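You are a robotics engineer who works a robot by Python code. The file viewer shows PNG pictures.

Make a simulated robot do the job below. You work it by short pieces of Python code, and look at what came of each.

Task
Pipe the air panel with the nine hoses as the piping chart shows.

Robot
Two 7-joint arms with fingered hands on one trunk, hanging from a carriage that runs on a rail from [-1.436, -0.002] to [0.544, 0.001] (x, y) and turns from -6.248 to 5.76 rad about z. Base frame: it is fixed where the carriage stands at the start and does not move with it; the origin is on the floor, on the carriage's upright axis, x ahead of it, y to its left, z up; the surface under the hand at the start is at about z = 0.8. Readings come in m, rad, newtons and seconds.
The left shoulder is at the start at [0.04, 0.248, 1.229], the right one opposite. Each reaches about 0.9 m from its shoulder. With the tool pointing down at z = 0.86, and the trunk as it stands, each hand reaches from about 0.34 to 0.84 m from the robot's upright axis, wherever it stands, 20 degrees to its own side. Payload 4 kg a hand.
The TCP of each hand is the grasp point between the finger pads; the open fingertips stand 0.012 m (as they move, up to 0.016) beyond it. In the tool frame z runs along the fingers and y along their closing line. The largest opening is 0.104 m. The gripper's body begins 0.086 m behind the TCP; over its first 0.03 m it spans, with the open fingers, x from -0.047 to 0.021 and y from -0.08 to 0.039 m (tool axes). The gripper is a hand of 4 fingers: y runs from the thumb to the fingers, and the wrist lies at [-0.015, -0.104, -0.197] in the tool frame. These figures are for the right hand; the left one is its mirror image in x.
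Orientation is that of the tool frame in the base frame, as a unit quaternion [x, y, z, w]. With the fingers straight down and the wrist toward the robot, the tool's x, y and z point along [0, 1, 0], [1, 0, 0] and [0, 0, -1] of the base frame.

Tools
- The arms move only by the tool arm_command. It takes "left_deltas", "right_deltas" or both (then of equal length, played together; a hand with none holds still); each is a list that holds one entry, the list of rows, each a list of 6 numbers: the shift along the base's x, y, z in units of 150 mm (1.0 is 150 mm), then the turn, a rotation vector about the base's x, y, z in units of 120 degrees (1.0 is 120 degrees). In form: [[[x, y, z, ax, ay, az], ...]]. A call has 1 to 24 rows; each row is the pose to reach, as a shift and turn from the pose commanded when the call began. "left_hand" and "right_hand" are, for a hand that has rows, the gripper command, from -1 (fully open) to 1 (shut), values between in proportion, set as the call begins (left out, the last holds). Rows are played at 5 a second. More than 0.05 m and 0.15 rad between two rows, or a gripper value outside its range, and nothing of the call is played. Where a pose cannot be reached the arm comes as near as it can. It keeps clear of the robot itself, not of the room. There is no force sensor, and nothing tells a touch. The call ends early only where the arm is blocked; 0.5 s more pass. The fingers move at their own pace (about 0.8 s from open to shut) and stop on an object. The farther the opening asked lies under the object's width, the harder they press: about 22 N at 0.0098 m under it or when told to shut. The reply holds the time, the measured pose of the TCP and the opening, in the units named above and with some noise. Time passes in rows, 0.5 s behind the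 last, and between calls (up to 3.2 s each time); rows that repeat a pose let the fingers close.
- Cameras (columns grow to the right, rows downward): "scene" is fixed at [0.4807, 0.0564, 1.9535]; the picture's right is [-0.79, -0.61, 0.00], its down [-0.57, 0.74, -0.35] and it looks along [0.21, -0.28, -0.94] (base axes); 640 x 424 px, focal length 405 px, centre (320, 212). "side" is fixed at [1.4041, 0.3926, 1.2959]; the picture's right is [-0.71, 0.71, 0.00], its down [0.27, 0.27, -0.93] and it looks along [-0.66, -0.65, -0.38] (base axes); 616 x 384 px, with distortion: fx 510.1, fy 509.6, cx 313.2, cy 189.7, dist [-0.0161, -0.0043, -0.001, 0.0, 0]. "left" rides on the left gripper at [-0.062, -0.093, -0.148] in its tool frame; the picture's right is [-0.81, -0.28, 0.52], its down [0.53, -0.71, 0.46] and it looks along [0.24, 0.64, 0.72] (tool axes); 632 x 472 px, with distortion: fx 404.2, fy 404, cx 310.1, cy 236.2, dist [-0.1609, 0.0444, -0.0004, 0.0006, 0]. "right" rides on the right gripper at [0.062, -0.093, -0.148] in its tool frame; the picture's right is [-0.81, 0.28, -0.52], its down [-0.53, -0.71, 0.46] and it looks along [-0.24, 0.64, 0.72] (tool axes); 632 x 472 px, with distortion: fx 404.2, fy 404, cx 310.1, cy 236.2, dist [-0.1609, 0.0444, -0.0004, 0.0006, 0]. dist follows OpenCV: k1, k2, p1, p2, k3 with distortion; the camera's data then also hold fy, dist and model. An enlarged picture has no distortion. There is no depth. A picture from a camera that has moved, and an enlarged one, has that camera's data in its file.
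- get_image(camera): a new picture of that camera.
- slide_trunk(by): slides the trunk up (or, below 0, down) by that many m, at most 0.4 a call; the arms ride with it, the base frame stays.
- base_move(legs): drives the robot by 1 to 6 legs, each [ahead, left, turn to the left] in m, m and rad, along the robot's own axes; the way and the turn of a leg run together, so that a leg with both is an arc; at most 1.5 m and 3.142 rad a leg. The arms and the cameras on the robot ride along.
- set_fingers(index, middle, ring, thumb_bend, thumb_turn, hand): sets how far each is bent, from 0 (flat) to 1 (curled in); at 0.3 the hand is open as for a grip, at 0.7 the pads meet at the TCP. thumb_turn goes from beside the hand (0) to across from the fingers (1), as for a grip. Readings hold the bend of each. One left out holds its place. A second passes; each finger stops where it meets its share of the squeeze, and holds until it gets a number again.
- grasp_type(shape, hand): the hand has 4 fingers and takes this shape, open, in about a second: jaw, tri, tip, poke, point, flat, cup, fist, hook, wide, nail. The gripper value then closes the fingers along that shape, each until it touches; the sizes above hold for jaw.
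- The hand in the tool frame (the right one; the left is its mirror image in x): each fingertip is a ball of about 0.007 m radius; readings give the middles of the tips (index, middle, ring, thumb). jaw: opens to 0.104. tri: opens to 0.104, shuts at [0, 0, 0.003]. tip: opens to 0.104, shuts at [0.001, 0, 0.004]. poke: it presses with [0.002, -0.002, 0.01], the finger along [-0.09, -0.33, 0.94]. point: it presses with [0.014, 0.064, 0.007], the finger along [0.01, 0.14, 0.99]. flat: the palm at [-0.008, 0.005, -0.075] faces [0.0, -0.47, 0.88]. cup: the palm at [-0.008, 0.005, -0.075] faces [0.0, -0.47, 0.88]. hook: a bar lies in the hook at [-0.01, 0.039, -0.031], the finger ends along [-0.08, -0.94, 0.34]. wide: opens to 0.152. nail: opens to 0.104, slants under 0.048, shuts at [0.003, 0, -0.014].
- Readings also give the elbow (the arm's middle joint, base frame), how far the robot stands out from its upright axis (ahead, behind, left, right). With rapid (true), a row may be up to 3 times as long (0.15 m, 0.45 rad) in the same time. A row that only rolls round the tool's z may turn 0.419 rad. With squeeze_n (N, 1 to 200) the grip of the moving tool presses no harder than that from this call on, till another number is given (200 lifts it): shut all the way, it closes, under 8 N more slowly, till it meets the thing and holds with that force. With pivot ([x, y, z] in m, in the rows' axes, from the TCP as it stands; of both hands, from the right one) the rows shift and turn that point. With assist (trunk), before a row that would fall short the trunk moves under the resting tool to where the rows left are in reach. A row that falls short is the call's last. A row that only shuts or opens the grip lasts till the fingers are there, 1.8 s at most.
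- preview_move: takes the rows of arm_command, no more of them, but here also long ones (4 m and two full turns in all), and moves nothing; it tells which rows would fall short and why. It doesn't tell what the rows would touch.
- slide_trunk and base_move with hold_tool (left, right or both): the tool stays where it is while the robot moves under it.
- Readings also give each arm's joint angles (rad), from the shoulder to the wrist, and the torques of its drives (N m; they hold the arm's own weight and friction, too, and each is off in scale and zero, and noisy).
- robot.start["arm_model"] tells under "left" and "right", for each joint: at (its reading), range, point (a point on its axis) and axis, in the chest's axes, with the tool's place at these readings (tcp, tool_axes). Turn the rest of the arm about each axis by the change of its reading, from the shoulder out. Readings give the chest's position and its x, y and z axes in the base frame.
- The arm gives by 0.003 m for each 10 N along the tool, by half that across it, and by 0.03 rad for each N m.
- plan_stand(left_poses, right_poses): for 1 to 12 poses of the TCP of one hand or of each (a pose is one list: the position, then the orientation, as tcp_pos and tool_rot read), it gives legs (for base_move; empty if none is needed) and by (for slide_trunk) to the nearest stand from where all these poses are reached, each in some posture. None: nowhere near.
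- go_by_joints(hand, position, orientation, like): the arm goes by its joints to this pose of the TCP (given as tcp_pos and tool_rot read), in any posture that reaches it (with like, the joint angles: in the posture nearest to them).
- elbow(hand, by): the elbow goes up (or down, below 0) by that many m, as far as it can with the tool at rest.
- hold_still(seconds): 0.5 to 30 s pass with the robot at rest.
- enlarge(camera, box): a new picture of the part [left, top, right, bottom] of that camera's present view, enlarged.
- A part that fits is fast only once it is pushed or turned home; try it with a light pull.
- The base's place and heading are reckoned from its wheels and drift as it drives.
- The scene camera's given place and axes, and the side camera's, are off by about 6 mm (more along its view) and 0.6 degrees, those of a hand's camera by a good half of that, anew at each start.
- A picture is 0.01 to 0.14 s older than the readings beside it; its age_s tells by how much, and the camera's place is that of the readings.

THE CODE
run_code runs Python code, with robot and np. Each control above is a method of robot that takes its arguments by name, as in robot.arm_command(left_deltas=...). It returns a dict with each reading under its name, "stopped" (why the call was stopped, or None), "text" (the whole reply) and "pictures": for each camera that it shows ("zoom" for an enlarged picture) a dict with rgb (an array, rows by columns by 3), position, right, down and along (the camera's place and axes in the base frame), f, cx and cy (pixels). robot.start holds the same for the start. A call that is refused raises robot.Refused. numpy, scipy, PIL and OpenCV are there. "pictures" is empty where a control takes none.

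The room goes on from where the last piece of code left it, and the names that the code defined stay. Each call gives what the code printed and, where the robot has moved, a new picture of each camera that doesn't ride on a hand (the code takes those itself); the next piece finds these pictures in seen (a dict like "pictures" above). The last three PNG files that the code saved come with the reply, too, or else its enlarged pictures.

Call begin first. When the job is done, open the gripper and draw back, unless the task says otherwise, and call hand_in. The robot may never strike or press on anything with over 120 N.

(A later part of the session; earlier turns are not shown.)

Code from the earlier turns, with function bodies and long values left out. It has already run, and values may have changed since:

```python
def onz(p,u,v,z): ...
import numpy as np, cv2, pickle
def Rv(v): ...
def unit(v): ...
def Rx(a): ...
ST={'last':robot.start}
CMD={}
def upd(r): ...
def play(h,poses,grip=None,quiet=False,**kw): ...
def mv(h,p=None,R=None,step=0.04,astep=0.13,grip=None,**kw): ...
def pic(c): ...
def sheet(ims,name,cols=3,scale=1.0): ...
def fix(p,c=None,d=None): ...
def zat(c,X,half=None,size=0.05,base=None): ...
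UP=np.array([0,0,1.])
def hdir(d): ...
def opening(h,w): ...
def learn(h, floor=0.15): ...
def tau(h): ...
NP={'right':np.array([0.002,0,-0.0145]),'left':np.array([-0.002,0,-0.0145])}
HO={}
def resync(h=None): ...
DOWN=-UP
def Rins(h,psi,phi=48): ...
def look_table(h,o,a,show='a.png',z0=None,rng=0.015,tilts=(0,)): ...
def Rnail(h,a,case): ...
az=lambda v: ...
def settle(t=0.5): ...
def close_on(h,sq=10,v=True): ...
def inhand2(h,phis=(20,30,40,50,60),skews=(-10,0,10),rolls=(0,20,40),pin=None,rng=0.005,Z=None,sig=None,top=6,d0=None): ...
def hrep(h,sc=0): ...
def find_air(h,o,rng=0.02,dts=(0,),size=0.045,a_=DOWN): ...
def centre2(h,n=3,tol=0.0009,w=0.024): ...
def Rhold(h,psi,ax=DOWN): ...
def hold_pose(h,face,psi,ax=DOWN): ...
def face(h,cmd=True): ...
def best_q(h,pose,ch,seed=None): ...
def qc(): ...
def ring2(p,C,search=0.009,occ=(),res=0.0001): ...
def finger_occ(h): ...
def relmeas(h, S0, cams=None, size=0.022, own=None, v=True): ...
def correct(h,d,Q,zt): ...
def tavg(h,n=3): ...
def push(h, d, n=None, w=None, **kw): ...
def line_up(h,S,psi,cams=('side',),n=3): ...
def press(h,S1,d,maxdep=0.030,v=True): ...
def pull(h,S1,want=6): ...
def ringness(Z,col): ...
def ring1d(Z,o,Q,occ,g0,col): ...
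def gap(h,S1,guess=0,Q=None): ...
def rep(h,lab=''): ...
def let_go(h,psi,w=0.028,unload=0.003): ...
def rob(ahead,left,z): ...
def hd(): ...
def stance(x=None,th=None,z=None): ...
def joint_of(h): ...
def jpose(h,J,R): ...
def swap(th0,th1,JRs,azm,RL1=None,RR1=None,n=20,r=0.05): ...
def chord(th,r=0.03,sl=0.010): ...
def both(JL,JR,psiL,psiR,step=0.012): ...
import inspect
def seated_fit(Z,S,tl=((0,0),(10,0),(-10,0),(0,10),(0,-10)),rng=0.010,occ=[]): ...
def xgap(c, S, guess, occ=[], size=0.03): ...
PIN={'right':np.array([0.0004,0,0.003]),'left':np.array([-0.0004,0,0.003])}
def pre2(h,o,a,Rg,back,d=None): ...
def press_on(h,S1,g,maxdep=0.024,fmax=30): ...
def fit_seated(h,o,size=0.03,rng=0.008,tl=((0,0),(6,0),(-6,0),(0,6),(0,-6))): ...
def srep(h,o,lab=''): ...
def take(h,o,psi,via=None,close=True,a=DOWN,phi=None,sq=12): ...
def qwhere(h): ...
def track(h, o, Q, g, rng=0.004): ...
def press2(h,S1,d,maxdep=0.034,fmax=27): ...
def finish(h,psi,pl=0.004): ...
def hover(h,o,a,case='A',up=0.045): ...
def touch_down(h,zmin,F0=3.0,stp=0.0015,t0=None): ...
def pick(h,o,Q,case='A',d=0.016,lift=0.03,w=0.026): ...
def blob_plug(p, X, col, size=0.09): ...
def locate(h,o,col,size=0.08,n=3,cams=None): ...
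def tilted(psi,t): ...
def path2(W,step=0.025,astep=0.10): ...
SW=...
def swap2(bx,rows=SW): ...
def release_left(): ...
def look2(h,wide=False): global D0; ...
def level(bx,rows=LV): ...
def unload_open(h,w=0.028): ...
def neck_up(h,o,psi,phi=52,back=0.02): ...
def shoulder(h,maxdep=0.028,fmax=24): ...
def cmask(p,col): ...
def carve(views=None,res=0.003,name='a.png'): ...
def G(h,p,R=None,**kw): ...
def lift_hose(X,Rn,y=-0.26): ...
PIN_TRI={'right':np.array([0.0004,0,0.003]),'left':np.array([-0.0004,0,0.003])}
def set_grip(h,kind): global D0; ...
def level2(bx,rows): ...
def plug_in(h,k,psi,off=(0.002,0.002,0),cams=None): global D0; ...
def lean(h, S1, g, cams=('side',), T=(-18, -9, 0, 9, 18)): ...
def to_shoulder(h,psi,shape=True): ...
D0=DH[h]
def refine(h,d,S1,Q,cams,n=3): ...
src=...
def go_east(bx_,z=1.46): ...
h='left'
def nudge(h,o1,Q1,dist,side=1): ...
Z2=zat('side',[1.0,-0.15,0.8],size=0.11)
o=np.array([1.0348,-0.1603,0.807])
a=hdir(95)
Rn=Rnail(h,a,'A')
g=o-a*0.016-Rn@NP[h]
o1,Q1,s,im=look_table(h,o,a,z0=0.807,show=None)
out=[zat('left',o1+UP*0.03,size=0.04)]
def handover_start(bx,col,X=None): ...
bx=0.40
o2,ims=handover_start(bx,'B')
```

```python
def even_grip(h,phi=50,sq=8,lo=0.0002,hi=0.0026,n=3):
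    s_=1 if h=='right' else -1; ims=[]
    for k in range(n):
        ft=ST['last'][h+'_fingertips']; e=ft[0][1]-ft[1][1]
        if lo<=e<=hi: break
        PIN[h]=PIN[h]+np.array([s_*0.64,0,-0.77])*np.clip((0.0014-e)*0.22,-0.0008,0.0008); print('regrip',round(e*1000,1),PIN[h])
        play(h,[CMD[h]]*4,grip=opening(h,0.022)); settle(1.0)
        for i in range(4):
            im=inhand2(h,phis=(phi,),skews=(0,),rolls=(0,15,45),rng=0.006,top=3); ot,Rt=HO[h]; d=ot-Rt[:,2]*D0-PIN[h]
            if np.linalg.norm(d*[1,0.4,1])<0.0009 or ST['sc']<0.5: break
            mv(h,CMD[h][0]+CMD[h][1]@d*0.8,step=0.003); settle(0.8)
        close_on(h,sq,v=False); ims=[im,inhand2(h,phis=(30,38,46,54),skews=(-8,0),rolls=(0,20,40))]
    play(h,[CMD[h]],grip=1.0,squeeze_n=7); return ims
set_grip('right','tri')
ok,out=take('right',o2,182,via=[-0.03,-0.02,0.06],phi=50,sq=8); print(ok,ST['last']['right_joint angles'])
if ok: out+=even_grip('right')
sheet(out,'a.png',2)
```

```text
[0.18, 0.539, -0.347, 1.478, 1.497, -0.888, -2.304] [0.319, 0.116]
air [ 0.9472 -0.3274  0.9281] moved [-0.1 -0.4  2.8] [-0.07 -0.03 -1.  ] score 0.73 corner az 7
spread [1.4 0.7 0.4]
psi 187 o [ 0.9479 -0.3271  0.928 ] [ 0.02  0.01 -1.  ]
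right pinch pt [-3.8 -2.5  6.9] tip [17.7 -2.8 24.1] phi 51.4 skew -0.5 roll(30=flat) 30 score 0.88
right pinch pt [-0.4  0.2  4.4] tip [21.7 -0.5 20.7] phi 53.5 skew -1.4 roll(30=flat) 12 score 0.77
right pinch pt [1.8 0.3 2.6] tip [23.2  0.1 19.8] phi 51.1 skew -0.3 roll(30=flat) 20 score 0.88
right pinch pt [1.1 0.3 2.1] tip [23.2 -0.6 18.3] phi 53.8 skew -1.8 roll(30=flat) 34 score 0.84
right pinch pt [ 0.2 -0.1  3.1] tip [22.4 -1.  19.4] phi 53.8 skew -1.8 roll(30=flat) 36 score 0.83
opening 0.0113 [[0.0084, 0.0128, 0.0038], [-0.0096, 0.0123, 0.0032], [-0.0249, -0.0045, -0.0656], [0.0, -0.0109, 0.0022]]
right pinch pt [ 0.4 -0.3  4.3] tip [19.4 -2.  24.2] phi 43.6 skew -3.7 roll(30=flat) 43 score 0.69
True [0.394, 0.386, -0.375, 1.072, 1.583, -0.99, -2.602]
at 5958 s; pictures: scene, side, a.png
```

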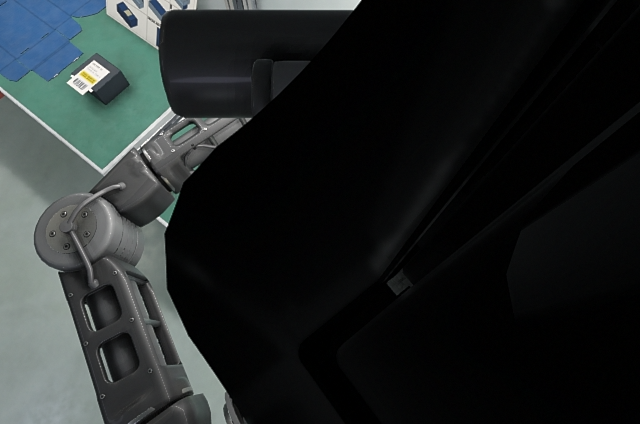

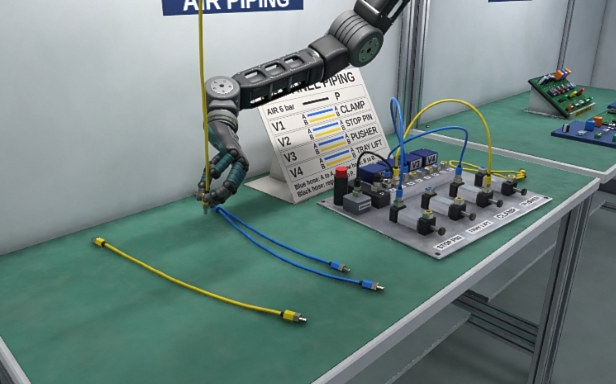

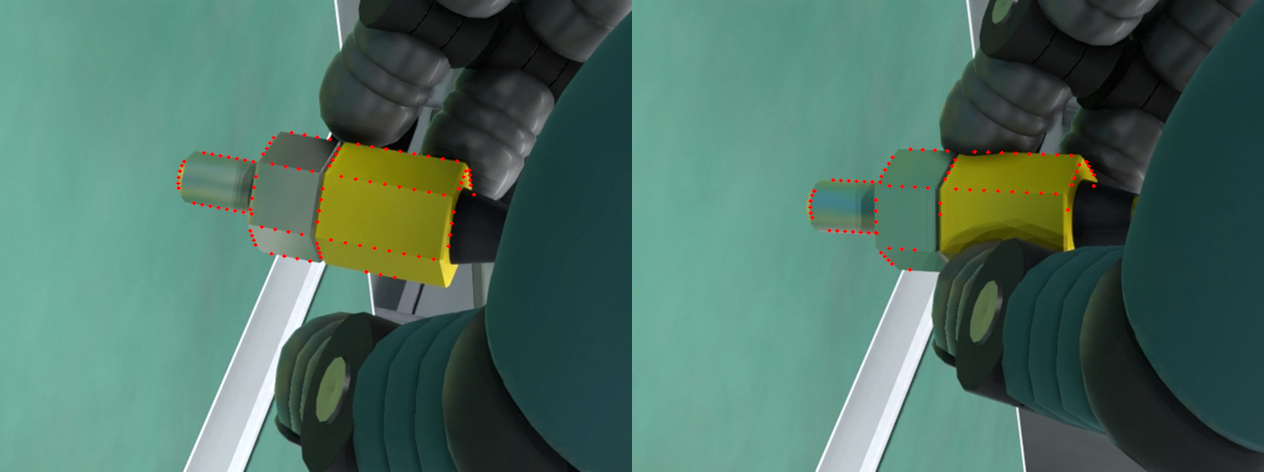

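```python
def second_end(bx,col,psi=150,phi=46):
    global D0
    r=swap2(bx); out=[look2('right')]; print(r['right_fingertips'])
    release_left(); r=upd(robot.elbow(hand='left',by=-0.16)); resync('left'); print(r['left_joint angles'])
    o2,ims=locate('left',joint_of('right')+[0.07,0.08,-0.40],col,0.085,n=2)
    if o2 is None: settle(4); o2,ims=locate('left',joint_of('right')+[0.07,0.08,-0.40],col,0.085,n=2)
    print(o2,ST['last']['right_fingertips'])
    if o2 is None or o2[1]<-0.28: return False,out+ims
    set_grip('left','tip'); ok,im2=take('left',o2,psi,phi=phi,sq=200); print(ok,ST['last']['right_fingertips'])
    return ok,out+im2+[look2('right')]
ok,out=second_end(bx,'B'); sheet(out,'a.png',2)
```

```text
right pinch pt [ 0.9 -0.8  3.7] tip [20.3 -3.4 23. ] phi 45.1 skew -5.5 roll(30=flat) 42 score 0.86
[[0.0085, 0.0129, 0.0039], [-0.0087, 0.0114, 0.0048], [-0.0249, -0.0045, -0.0656], [0.001, -0.011, 0.0014]]
[1.276, 0.906, -2.021, 1.993, -0.326, -0.183, 0.398] [0.7555, 0.4123, 1.375]
[0.246, 0.791, -0.813, 1.993, 1.033, -0.548, -1.485]
  [ 0.9249 -0.1977  0.9068] [0.0348, 0.0348]
  [ 0.9248 -0.198   0.9069] [0.035, 0.035]
  [ 0.9249 -0.1978  0.9069] [0.035, 0.035]
  [ 0.9249 -0.1978  0.9069] [0.035, 0.035]
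None [[0.0085, 0.004, 0.0035], [-0.0095, 0.0028, 0.0036], [-0.025, -0.0042, -0.0653], [-0.0002, -0.005, 0.0021]]
at 5980 s; pictures: scene, side, a.png
```

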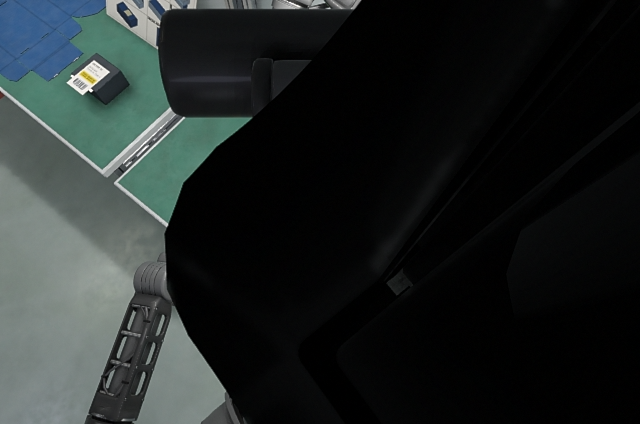

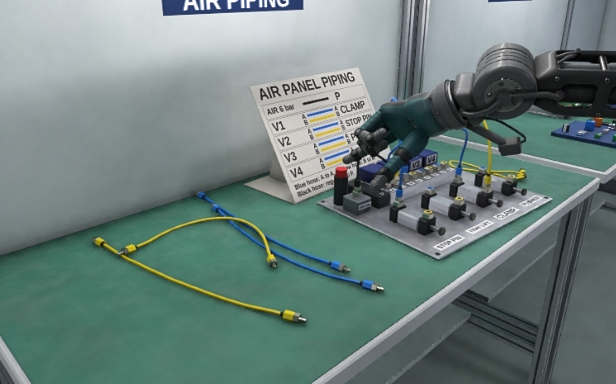

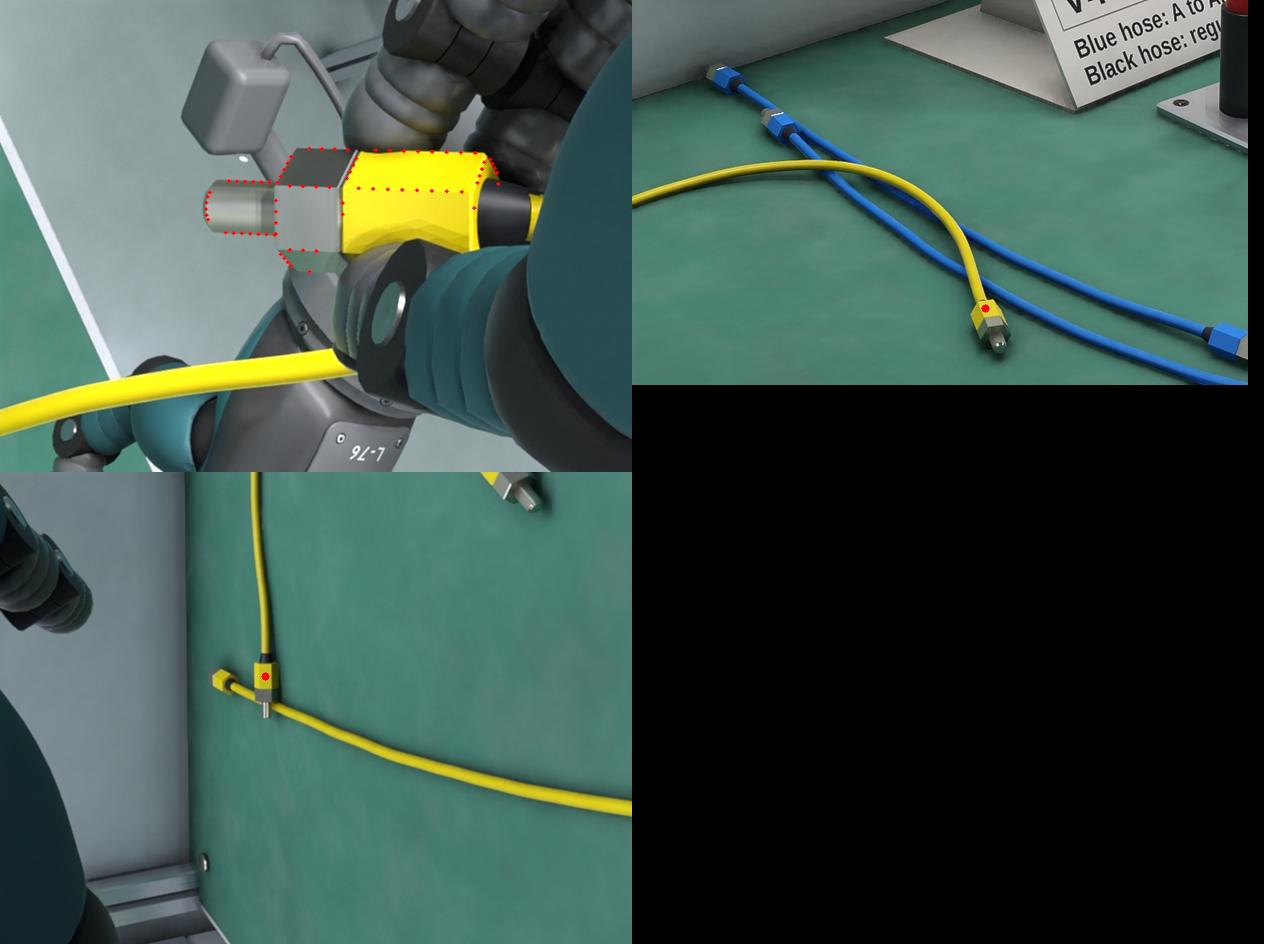

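```python
Z2=out[1] if isinstance(out[1],dict) else zat('side',[0.86,-0.25,0.807],size=0.08)
G('right',[bx+0.33,-0.35,1.25],Rins('right',182,48),step=0.03,grip=opening('right',0.05))
upd(robot.grasp_type(shape='nail',hand='left'))
Z3=fix(pic('left'),'left')
sheet([Z2,Z3],'a.png',2)
```

```text
at 5982 s; pictures: scene, side, a.png
```

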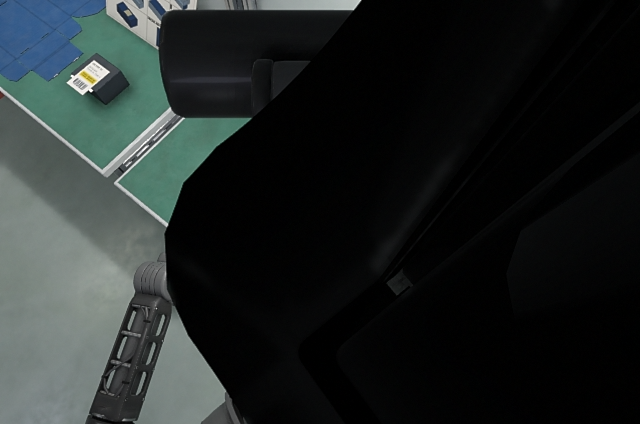

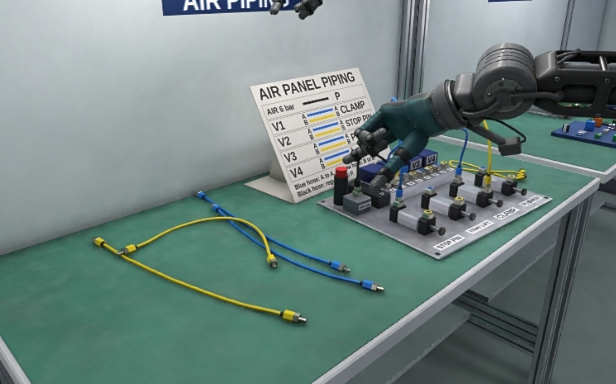

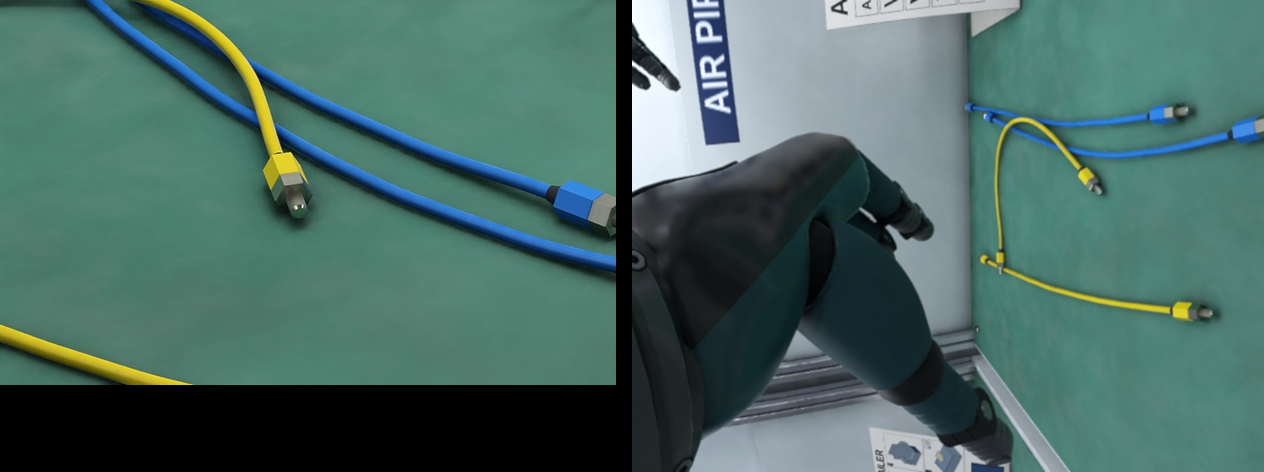

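```python
o=onz(Z2,293,193,0.807); a=unit((o-onz(Z2,276,153,0.808))*[1,1,0]); print(o,az(a)); h='left'
def hover(h,o,a,up=0.045,w=0.045):
    Rn=Rnail(h,a,'A'); g=o-a*0.016-Rn@NP[h]; g[2]=0.806-0.0145+up
    G(h,g+UP*0.09,Rn,step=0.035,astep=0.14,grip=opening(h,w)); r=G(h,g,step=0.02); learn(h); settle(0.6); learn(h); print(r[h+'_joint angles'],qc())
    return look_table(h,o,a,z0=0.807,show=None)
stance(0.36,-22,1.35)
o1,Q1,s,im=hover(h,o,a); sheet([im,pic('left')],'a.png',2)
```

```text
[ 0.8646 -0.2539  0.807 ] 61.7
stance [0.3584, 0.0043, -0.384] 1.3504999999999998 [0.173, 0.061]
[0.524, -0.021, -0.925, 1.164, -0.084, -1.052, 0.871] [0.138, 0.061]
plug [ 0.8643 -0.2529  0.8071] moved [-0.3  1.   0.1] axis [0.48 0.88 0.  ] corner tilt 0 score 0.9
at 5992 s; pictures: scene, side, a.png
```

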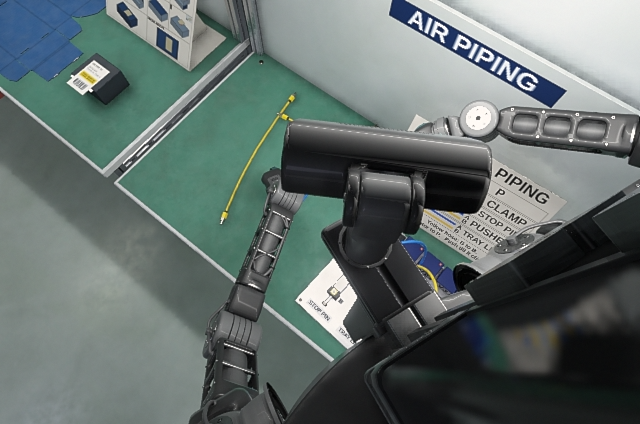

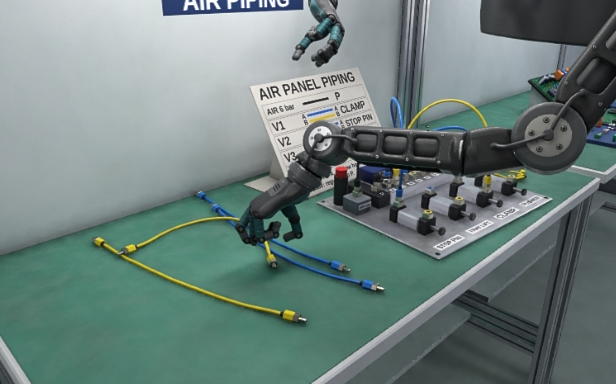

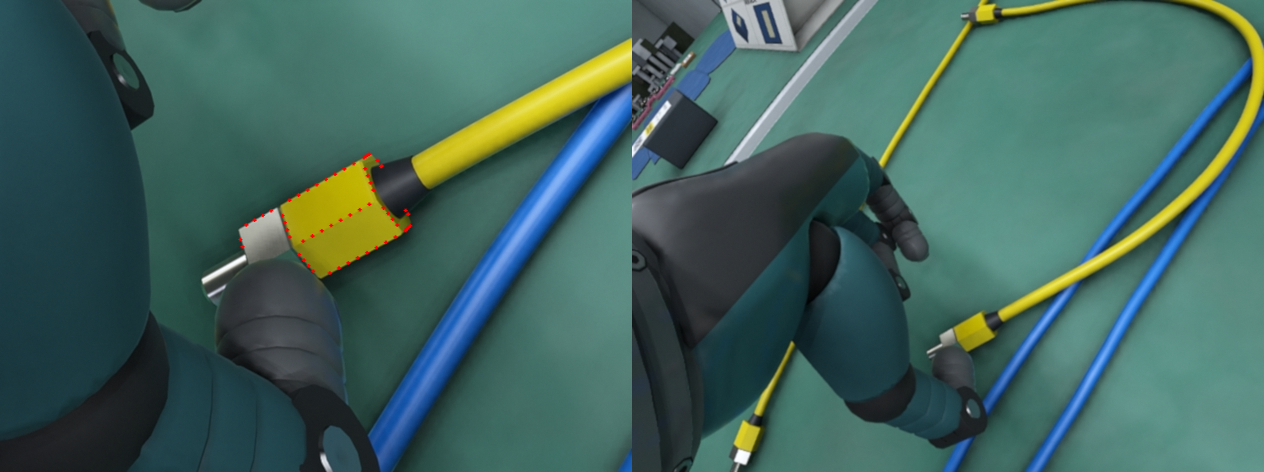

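```python
pick(h,o1,Q1,w=0.022); out=[zat('left',o1+UP*0.03,size=0.04)]
assert 0.003<ST['last']['left_opening']<0.012
bx=0.38; o2,ims=handover_start(bx,'B'); print(o2)
sheet(out+ims+[zat('side',[0.95,-0.3,0.95],size=0.25)],'a.png',2)
```

```text
pick F [-4.9  5.8 10.1] dz 0.5 opening 0.0082 0.0035
stance [0.3584, 0.0043, -0.384] 1.4495 [0.22, 0.062]
stance [0.3799, -0.0022, -0.242] 1.4495 [0.242, 0.041]
[1.564, -0.157, -1.501, 1.356, 0.288, -1.85, 1.593] 0.0032 [0.282, 0.033]
  [ 0.9272 -0.3318  0.9418] [0.0005, 0.0005]
  [ 0.9302 -0.3264  0.9406] [0.0003, 0.0003]
[ 0.9287 -0.3291  0.9232]
at 6033 s; pictures: scene, side, a.png
```

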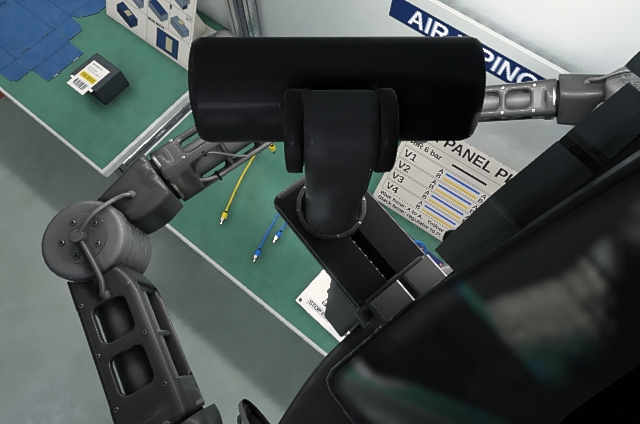

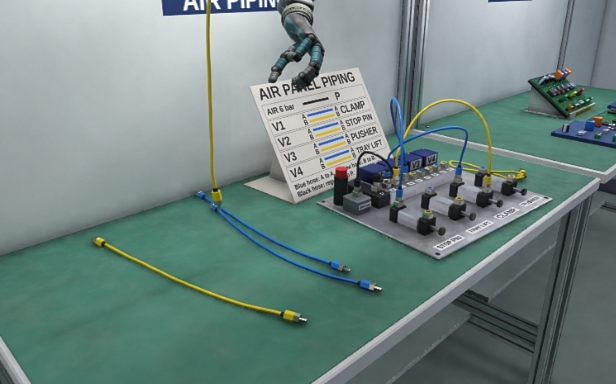

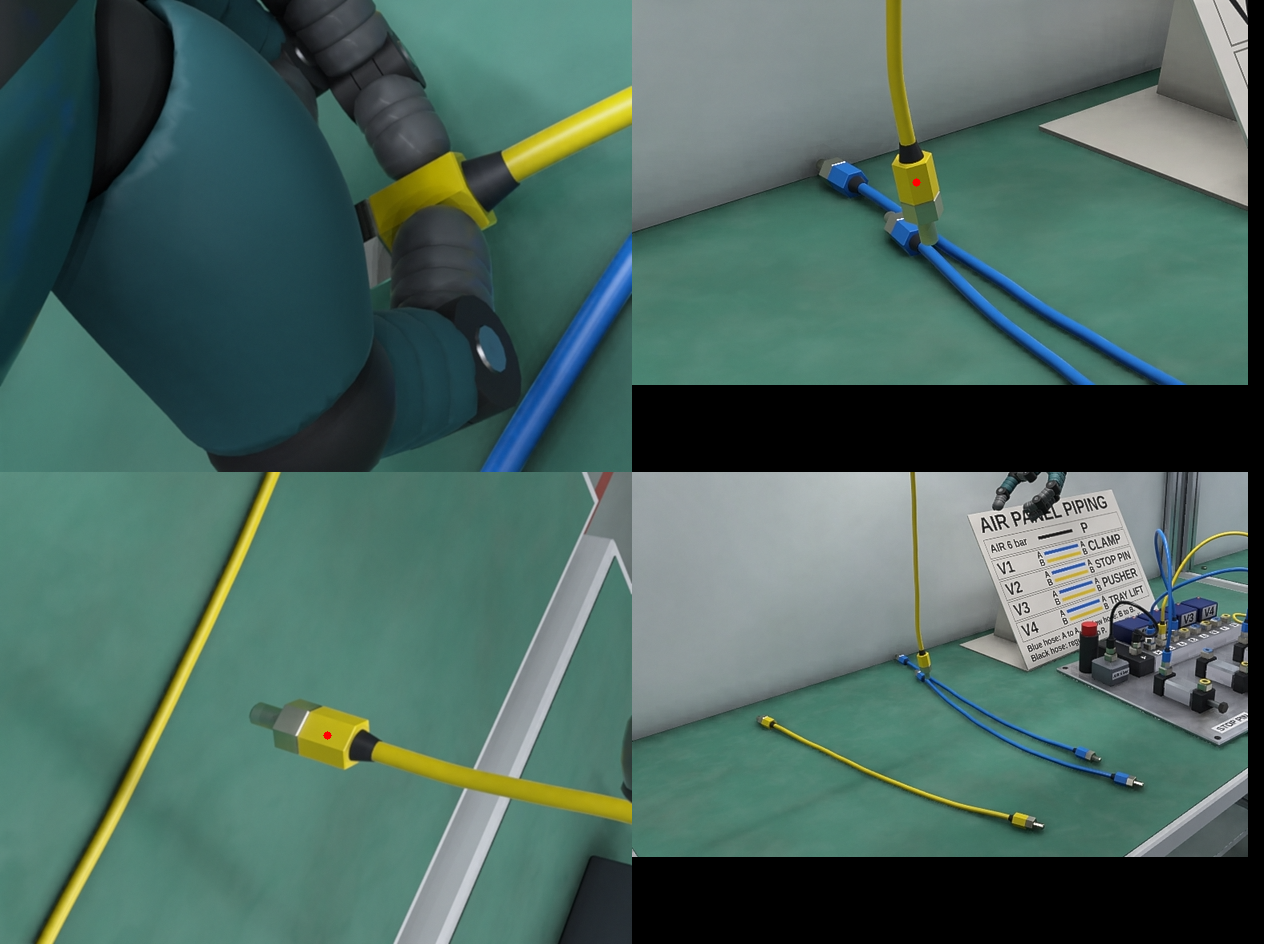

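```python
r=upd(robot.elbow(hand='right',by=-0.10)); resync('right'); print(r['right_joint angles'],qc())
PIN_TRI['right']=np.array([0.0007,0,0.0026]); set_grip('right','tri')
o3,Q3,s,im=find_air('right',o2,rng=0.02,tilts=(0,-12,12))
ok,out=take('right',o2,182,via=[-0.03,-0.02,0.06],a=Q3[:,2] if s>0.55 else DOWN,phi=50,sq=10); print(ok,ST['last']['right_joint angles'])
exec(inspect.getsource(even_grip).replace("0.0014-e","(lo+hi)/2-e").replace("play(h,[CMD[h]],grip=1.0,squeeze_n=7); ",""))
if ok: out+=even_grip('right',sq=10,lo=0.0014,hi=0.0042)
sheet(out,'a.png',2)
```

```text
[-0.393, 1.173, 0.016, 2.169, 1.791, -0.67, -2.002] [0.318, 0.058]
air [ 0.9276 -0.3279  0.9256] moved [-1.1  1.2  2.4] [-0.1   0.03 -0.99] score 0.83 corner az 35
[0.295, 0.651, -0.513, 1.45, 1.606, -0.86, -2.19] [0.318, 0.107]
air [ 0.921  -0.3301  0.9261] moved [-7.8 -1.   2.9] [-0.19 -0.01 -0.98] score 0.83 corner az 35
spread [0.1 0.  0.1]
psi 149 o [ 0.9213 -0.33    0.9259] [-0.19 -0.01 -0.98]
right pinch pt [-1.4 -3.6  2.9] tip [19.5 -2.6 20.8] phi 49.3 skew 2.1 roll(30=flat) 29 score 0.86
right pinch pt [-0.5  1.8  4.7] tip [20.7  2.  22.1] phi 50.7 skew 0.5 roll(30=flat) 33 score 0.81
right pinch pt [-1.2  1.1  4.2] tip [20.   1.3 21.8] phi 50.4 skew 0.5 roll(30=flat) 33 score 0.81
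right pinch pt [-1.5  0.4  4.3] tip [19.6  0.6 21.9] phi 50.1 skew 0.4 roll(30=flat) 33 score 0.8
right pinch pt [-1.6  0.7  4.2] tip [19.4  0.8 21.9] phi 50.0 skew 0.2 roll(30=flat) 34 score 0.81
False [0.361, 0.506, -0.627, 1.403, 0.853, -0.63, -1.346]
at 6052 s; pictures: scene, side, a.png
```

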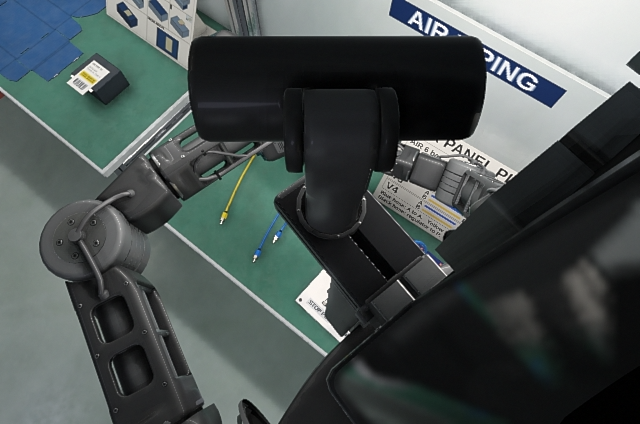

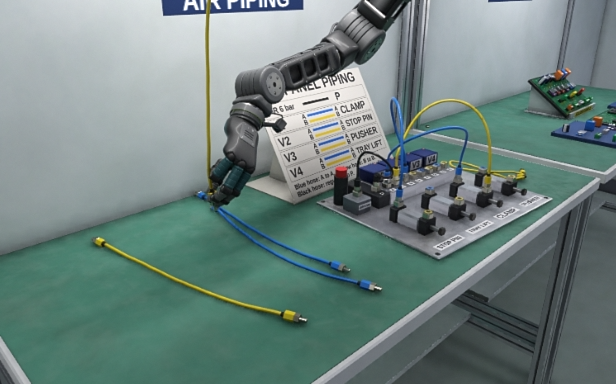

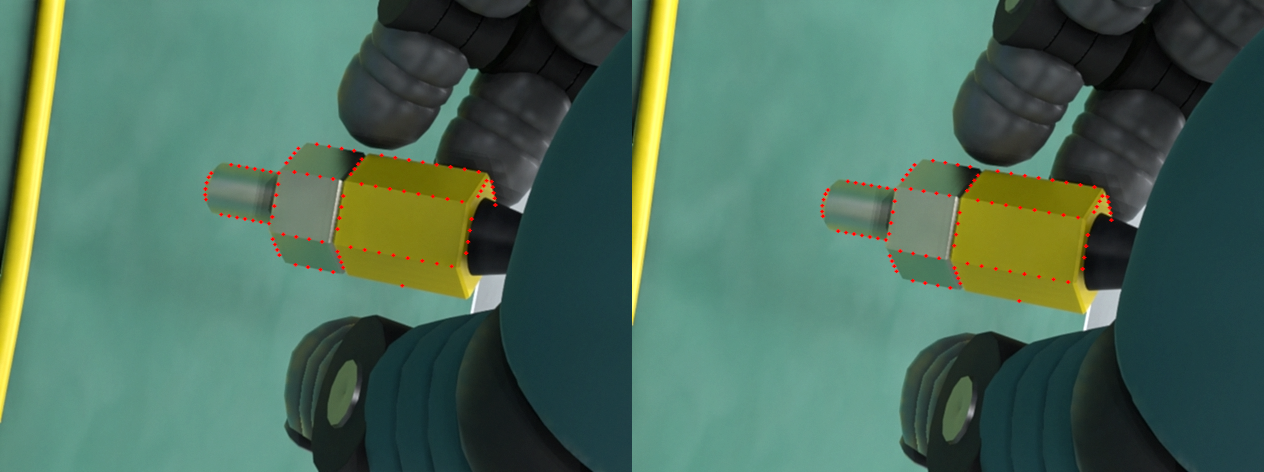

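```python
h='right'; x,R=CMD[h]; mv(h,x-R[:,2]*0.035,step=0.008,grip=opening(h,0.045)); settle(2)
ok,out=take('right',np.array([0.9213,-0.33,0.9259]),175,a=unit([-0.19,0,-0.98]),phi=59,sq=10); print(ok,ST['last']['right_joint angles'])
if ok: out+=even_grip('right',phi=59,sq=10,lo=0.0012,hi=0.0042)
sheet(out,'a.png',2)
```

```text
[0.267, 0.749, -0.641, 1.59, 1.501, -0.59, -1.997] [0.318, 0.121]
air [ 0.9287 -0.3268  0.9245] moved [ 7.4  3.2 -1.4] [-0.12  0.02 -0.99] score 0.82 corner az 38
spread [0.1 0.  0.1]
psi 158 o [ 0.9288 -0.3268  0.9245] [-0.11  0.02 -0.99]
right pinch pt [-0.4 -4.6  0.9] tip [23.6 -5.2 14.2] phi 61.0 skew -1.4 roll(30=flat) 29 score 0.9
right pinch pt [0.6 0.1 2.4] tip [24.6 -0.6 15.8] phi 60.8 skew -1.4 roll(30=flat) 30 score 0.84
opening 0.011 [[0.0079, 0.0147, 0.0041], [-0.0084, 0.0121, 0.0041], [-0.0251, -0.0032, -0.0652], [0.0011, -0.0118, 0.0028]]
right pinch pt [ 0.7 -2.9  3.4] tip [24.4 -2.5 17.3] phi 59.6 skew 0.9 roll(30=flat) 24 score 0.85
True [0.281, 0.565, -0.665, 1.429, 1.03, -0.342, -1.611]
at 6071 s; pictures: scene, side, a.png
```

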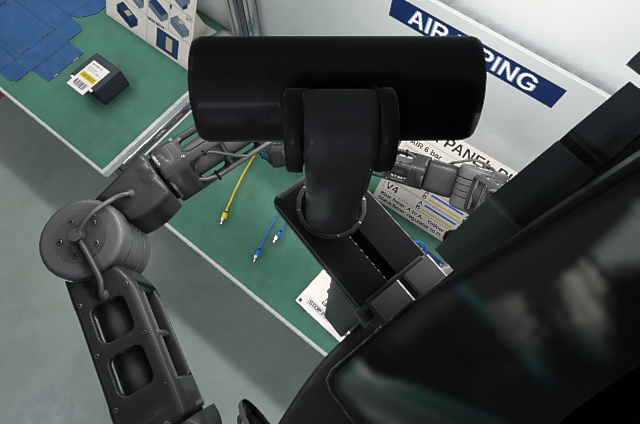

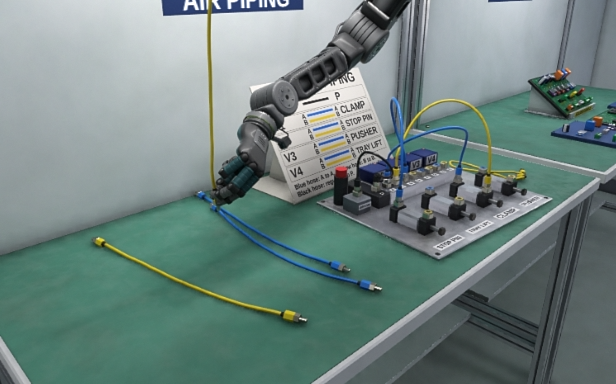

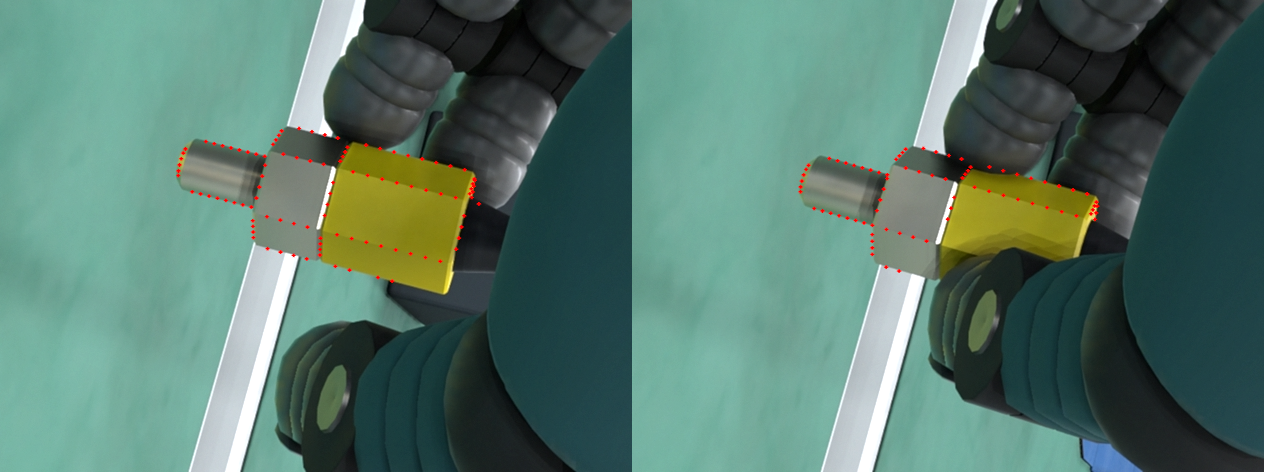

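```python
play(h,[CMD[h]]*4,grip=opening(h,0.04)); x,R=CMD[h]; mv(h,x-R[:,2]*0.035,step=0.008); settle(25)
ok,out=take('right',np.array([0.929,-0.327,0.9245]),200,a=unit([-0.08,0.02,-0.99]),phi=52,sq=10); print(ok,ST['last']['right_joint angles'])
if ok: out+=even_grip('right',phi=52,sq=10,lo=0.0012,hi=0.0042)
sheet(out,'a.png',2)
```

```text
[0.517, 0.667, -0.695, 1.161, 1.948, -1.119, -2.639] [0.318, 0.083]
air [ 0.9289 -0.3207  0.9182] moved [-0.1  6.3 -6.3] [-0.12  0.04 -0.99] score 0.8 corner az 34
spread [0.1 0.  0.1]
psi 220 o [ 0.929  -0.3206  0.9181] [-0.13  0.04 -0.99]
!! right stopped: None err 0.0212 0.003
ow: [0.5833, -0.3833, 1.2479]
right hand out of reach, approached as far as the arm can: row 2 (row 2: joint 7 at its end (1 is at the shoulder); short by 0.005 m and 0.0 rad)
right joints allow a turn about the tool's z of: [2.269, 0.0]
trunk travel left (down, up): [-0.565, 0.198]
robot x, y, heading: [0.3799, -0.0022, -0.242]
stands out: [0.653, 0.094, 0.307, 0.427]
chest position: [0.3788, -0.0007, 1.4435]
chest axes: [[0.9708, -0.24, -0.0001], [0.24, 0.9708, 0.0001], [0.0001, -0.0001, 1.0]]
right pinch pt [-8.1 -4.7 -1.6] tip [11.7 -4.1 17.5] phi 46.1 skew 1.3 roll(30=flat) 59 score 0.27
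False [0.829, 0.274, -0.475, 0.367, 1.609, -1.545, -3.014]
at 6108 s; pictures: scene, side, a.png
```

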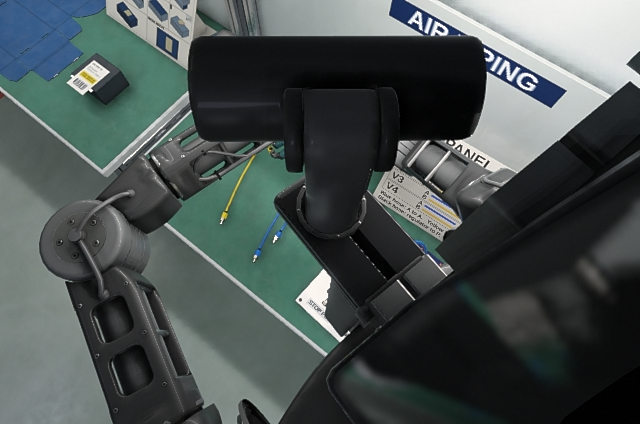

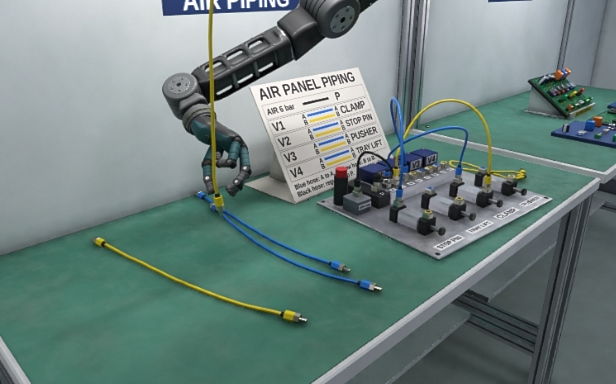

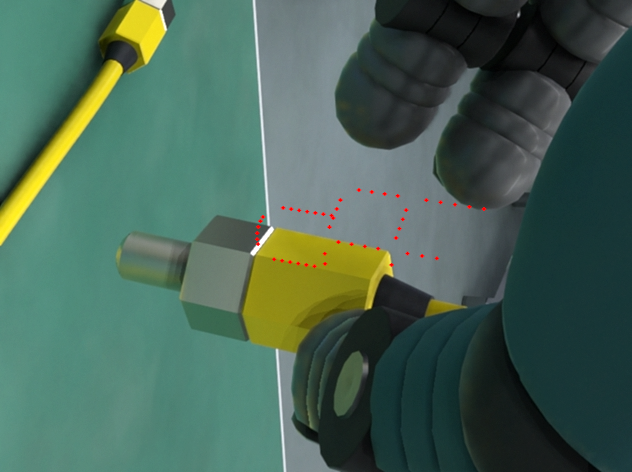

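```python
resync(); x,R=CMD[h]; mv(h,x-R[:,2]*0.03+[-0.01,-0.01,0.01],step=0.008,grip=opening(h,0.05)); G(h,x+[-0.12,-0.04,0.07],Rins(h,205,52),step=0.02)
G('left',CMD['left'][0]+[-0.07,0.015,0.01],step=0.003); settle(7); im0=zat('left',CMD['left'][0],size=0.04); print(ST['last']['left_opening'])
o2,ims=locate('right',np.array([0.859,-0.306,0.928]),'B',0.06,n=2)
ok,out=take('right',o2,210,a=unit([-0.12,0.04,-0.99]),phi=52,sq=10); print(ok,ST['last']['right_joint angles'])
if ok: out+=even_grip('right',phi=52,sq=10,lo=0.0012,hi=0.0042)
sheet([im0]+out,'a.png',2)
```

```text
0.0036
  [ 0.863  -0.3039  0.9429] [0.0002, 0.0002]
  [ 0.8629 -0.3039  0.9429] [0.0002, 0.0002]
[0.293, 0.539, -0.298, 1.283, 1.665, -1.461, -2.621] [0.333, 0.08]
air [ 0.8601 -0.3038  0.9281] moved [-2.8  0.1  3.2] [-0.13  0.04 -0.99] score 0.81 corner az 36
spread [0.1 0.1 0. ]
psi 222 o [ 0.8601 -0.3038  0.9281] [-0.13  0.04 -0.99]
right pinch pt [-0.2 -2.9  2. ] tip [21.9 -3.2 18.4] phi 53.3 skew -0.7 roll(30=flat) 30 score 0.81
right pinch pt [ 0.7 -0.2  2.7] tip [22.9 -0.8 18.8] phi 54.0 skew -1.2 roll(30=flat) 30 score 0.84
opening 0.0022 [[0.0085, 0.0113, 0.0045], [-0.0089, 0.0071, 0.0035], [-0.0252, -0.005, -0.065], [-0.0006, -0.0104, 0.0035]]
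right pinch pt [ 1.9 -3.   3. ] tip [20.8 -6.5 22.7] phi 43.8 skew -7.4 roll(30=flat) 42 score 0.73
True [0.524, 0.391, -0.405, 0.883, 1.609, -1.541, -2.817]
at 6140 s; pictures: scene, side, a.png
```

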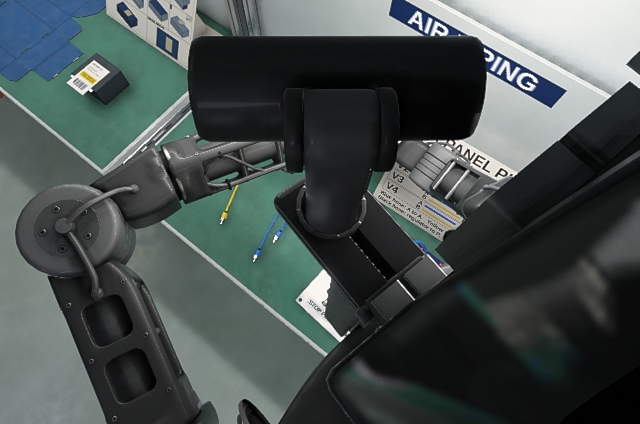

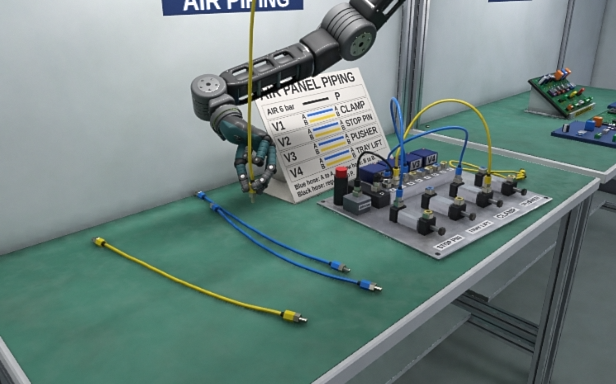

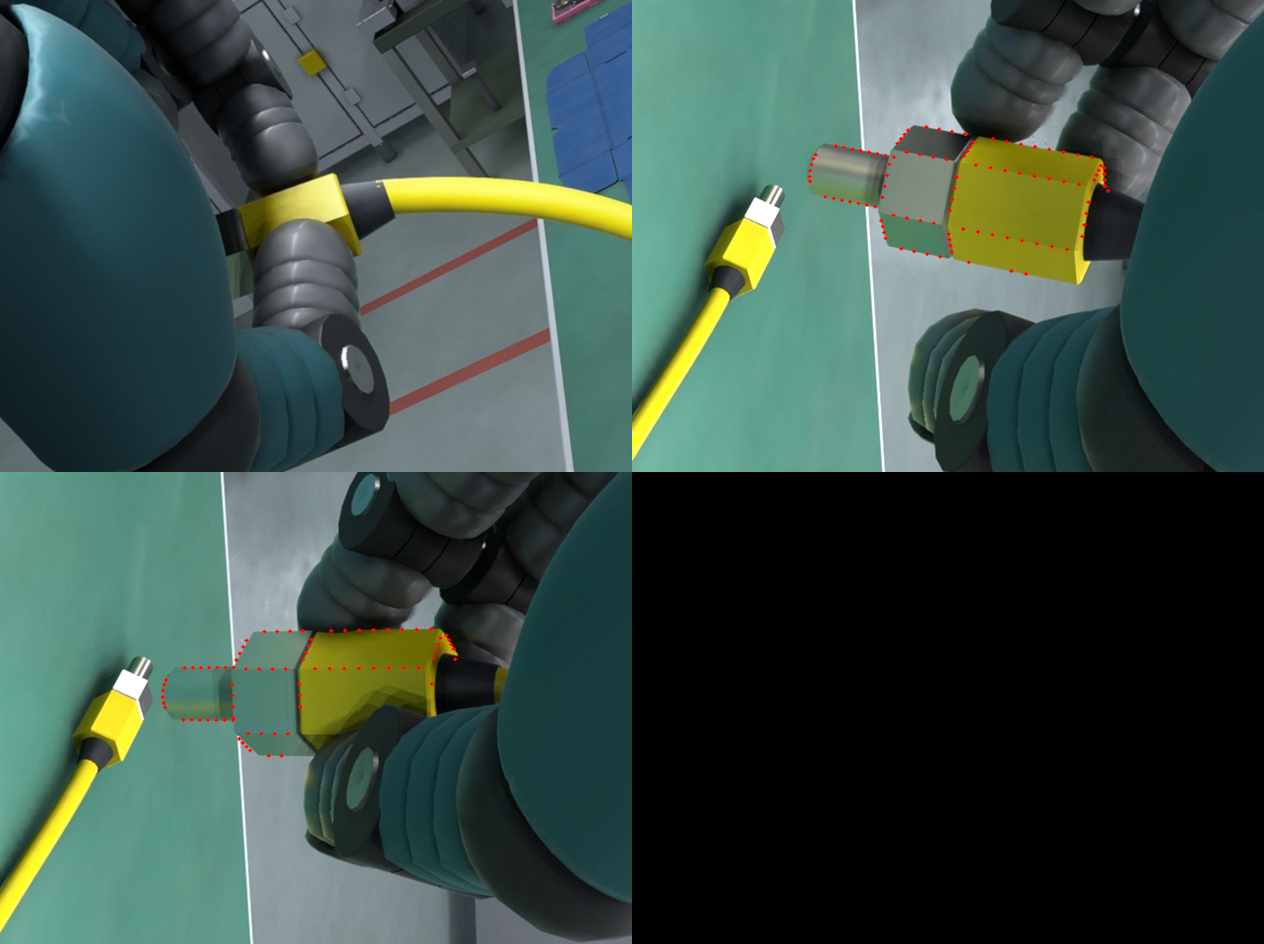

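```python
play('right',[CMD['right']],grip=1.0,squeeze_n=8)
def swap2(bx):
    dx=np.array([bx,0,0]); W=[(jpose('left',dx+JL,Rnail('left',hdir(y_),'A')@Rx(t2)),jpose('right',dx+JR,Rhold('right',p_,tilted(p_,t1)))) for JR,p_,t1,JL,y_,t2 in SW]
    W[0]=(W[0][0],jpose('right',dx+[0.49,-0.34,1.01],Rhold('right',200,tilted(200,8))))
    Rl=Rv(np.cross(UP,hdir(55))*np.radians(35))@Rnail('left',hdir(55),'A')
    W[-1]=(jpose('left',dx+[0.565,-0.185,0.985],Rv(np.cross(UP,hdir(55))*np.radians(15))@Rnail('left',hdir(55),'A')),W[-1][1]); W.append((jpose('left',dx+[0.55,-0.195,0.96],Rl),W[-1][1]))
    return path2(W)
def release_left():
    h='left'; x,R=CMD[h]; play(h,[CMD[h]]*3,grip=opening(h,0.02)); play(h,[CMD[h]]*3,grip=opening(h,0.05)); print('released',ST['last']['right_fingertips'][:2])
    mv(h,x+hdir(60)*0.06+UP*0.02,step=0.02); print(ST['last']['right_fingertips'][:2])
    G(h,[x[0]-0.10,-0.05,1.05],Rins(h,150,50),step=0.035,astep=0.14)
    upd(robot.grasp_type(shape='tip',hand=h)); print(ST['last']['left_joint angles'],ST['last']['right_fingertips'][:2])
ok,out=second_end(bx,'B'); sheet(out,'a.png',2)
```

```text
right pinch pt [ 2.2 -3.2  2.9] tip [20.9 -7.9 22.5] phi 43.7 skew -9.8 roll(30=flat) 44 score 0.83
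[[0.0103, 0.0098, 0.0057], [-0.0089, 0.0071, 0.0035], [-0.0252, -0.0035, -0.0651], [-0.0008, -0.011, 0.0043]]
released [[0.0103, 0.0098, 0.0057], [-0.0089, 0.0071, 0.0035]]
[[0.0103, 0.0098, 0.0057], [-0.0089, 0.0071, 0.0035]]
[1.058, 0.958, -1.768, 2.058, 0.234, -0.227, -0.267] [[0.0103, 0.0098, 0.0057], [-0.0086, 0.0071, 0.003]]
[0.063, 0.656, -0.607, 2.058, 0.976, -0.707, -1.574]
  [ 0.9027 -0.2069  0.9275] [0.0015, 0.0015]
  [ 0.9029 -0.2068  0.9277] [0.0014, 0.0014]
[ 0.9028 -0.2068  0.9096] [[0.0091, 0.0107, 0.0048], [-0.0089, 0.0074, 0.003], [-0.0252, -0.0035, -0.0651], [-0.0011, -0.0114, 0.0032]]
[0.29, 0.248, -0.792, 1.541, 0.84, -0.67, -1.616] [0.201, 0.105]
air [ 0.9031 -0.205   0.9129] moved [0.3 1.8 3.3] [-0.01  0.07 -1.  ] score 0.79 corner az 58
spread [0.  0.1 0. ]
psi 182 o [ 0.903  -0.2049  0.913 ] [-0.01  0.07 -1.  ]
left pinch pt [-0.3  1.8  6.2] tip [-22.2   2.1  26.8] phi 46.8 skew 0.6 roll(30=flat) 31 score 0.79
left pinch pt [1.6 0.9 4.3] tip [-20.1   1.4  25.1] phi 46.2 skew 0.9 roll(30=flat) 31 score 0.79
left pinch pt [1.9 0.9 4.3] tip [-20.    1.2  24.8] phi 46.9 skew 0.5 roll(30=flat) 30 score 0.78
left pinch pt [1.2 0.3 4.7] tip [-20.7   0.6  25.2] phi 47.0 skew 0.4 roll(30=flat) 29 score 0.76
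left pinch pt [ 1.8 -0.3  4.1] tip [-20.   -0.   24.7] phi 46.6 skew 0.6 roll(30=flat) 28 score 0.77
False [[0.0101, 0.0104, 0.0047], [-0.0076, 0.006, 0.0032], [-0.0252, -0.0035, -0.0651], [-0.0005, -0.0121, 0.0032]]
right pinch pt [ 2.9 -3.4  2.6] tip [20.7 -8.1 23.1] phi 40.9 skew -9.8 roll(30=flat) 43 score 0.9
at 6174 s; pictures: scene, side, a.png
```

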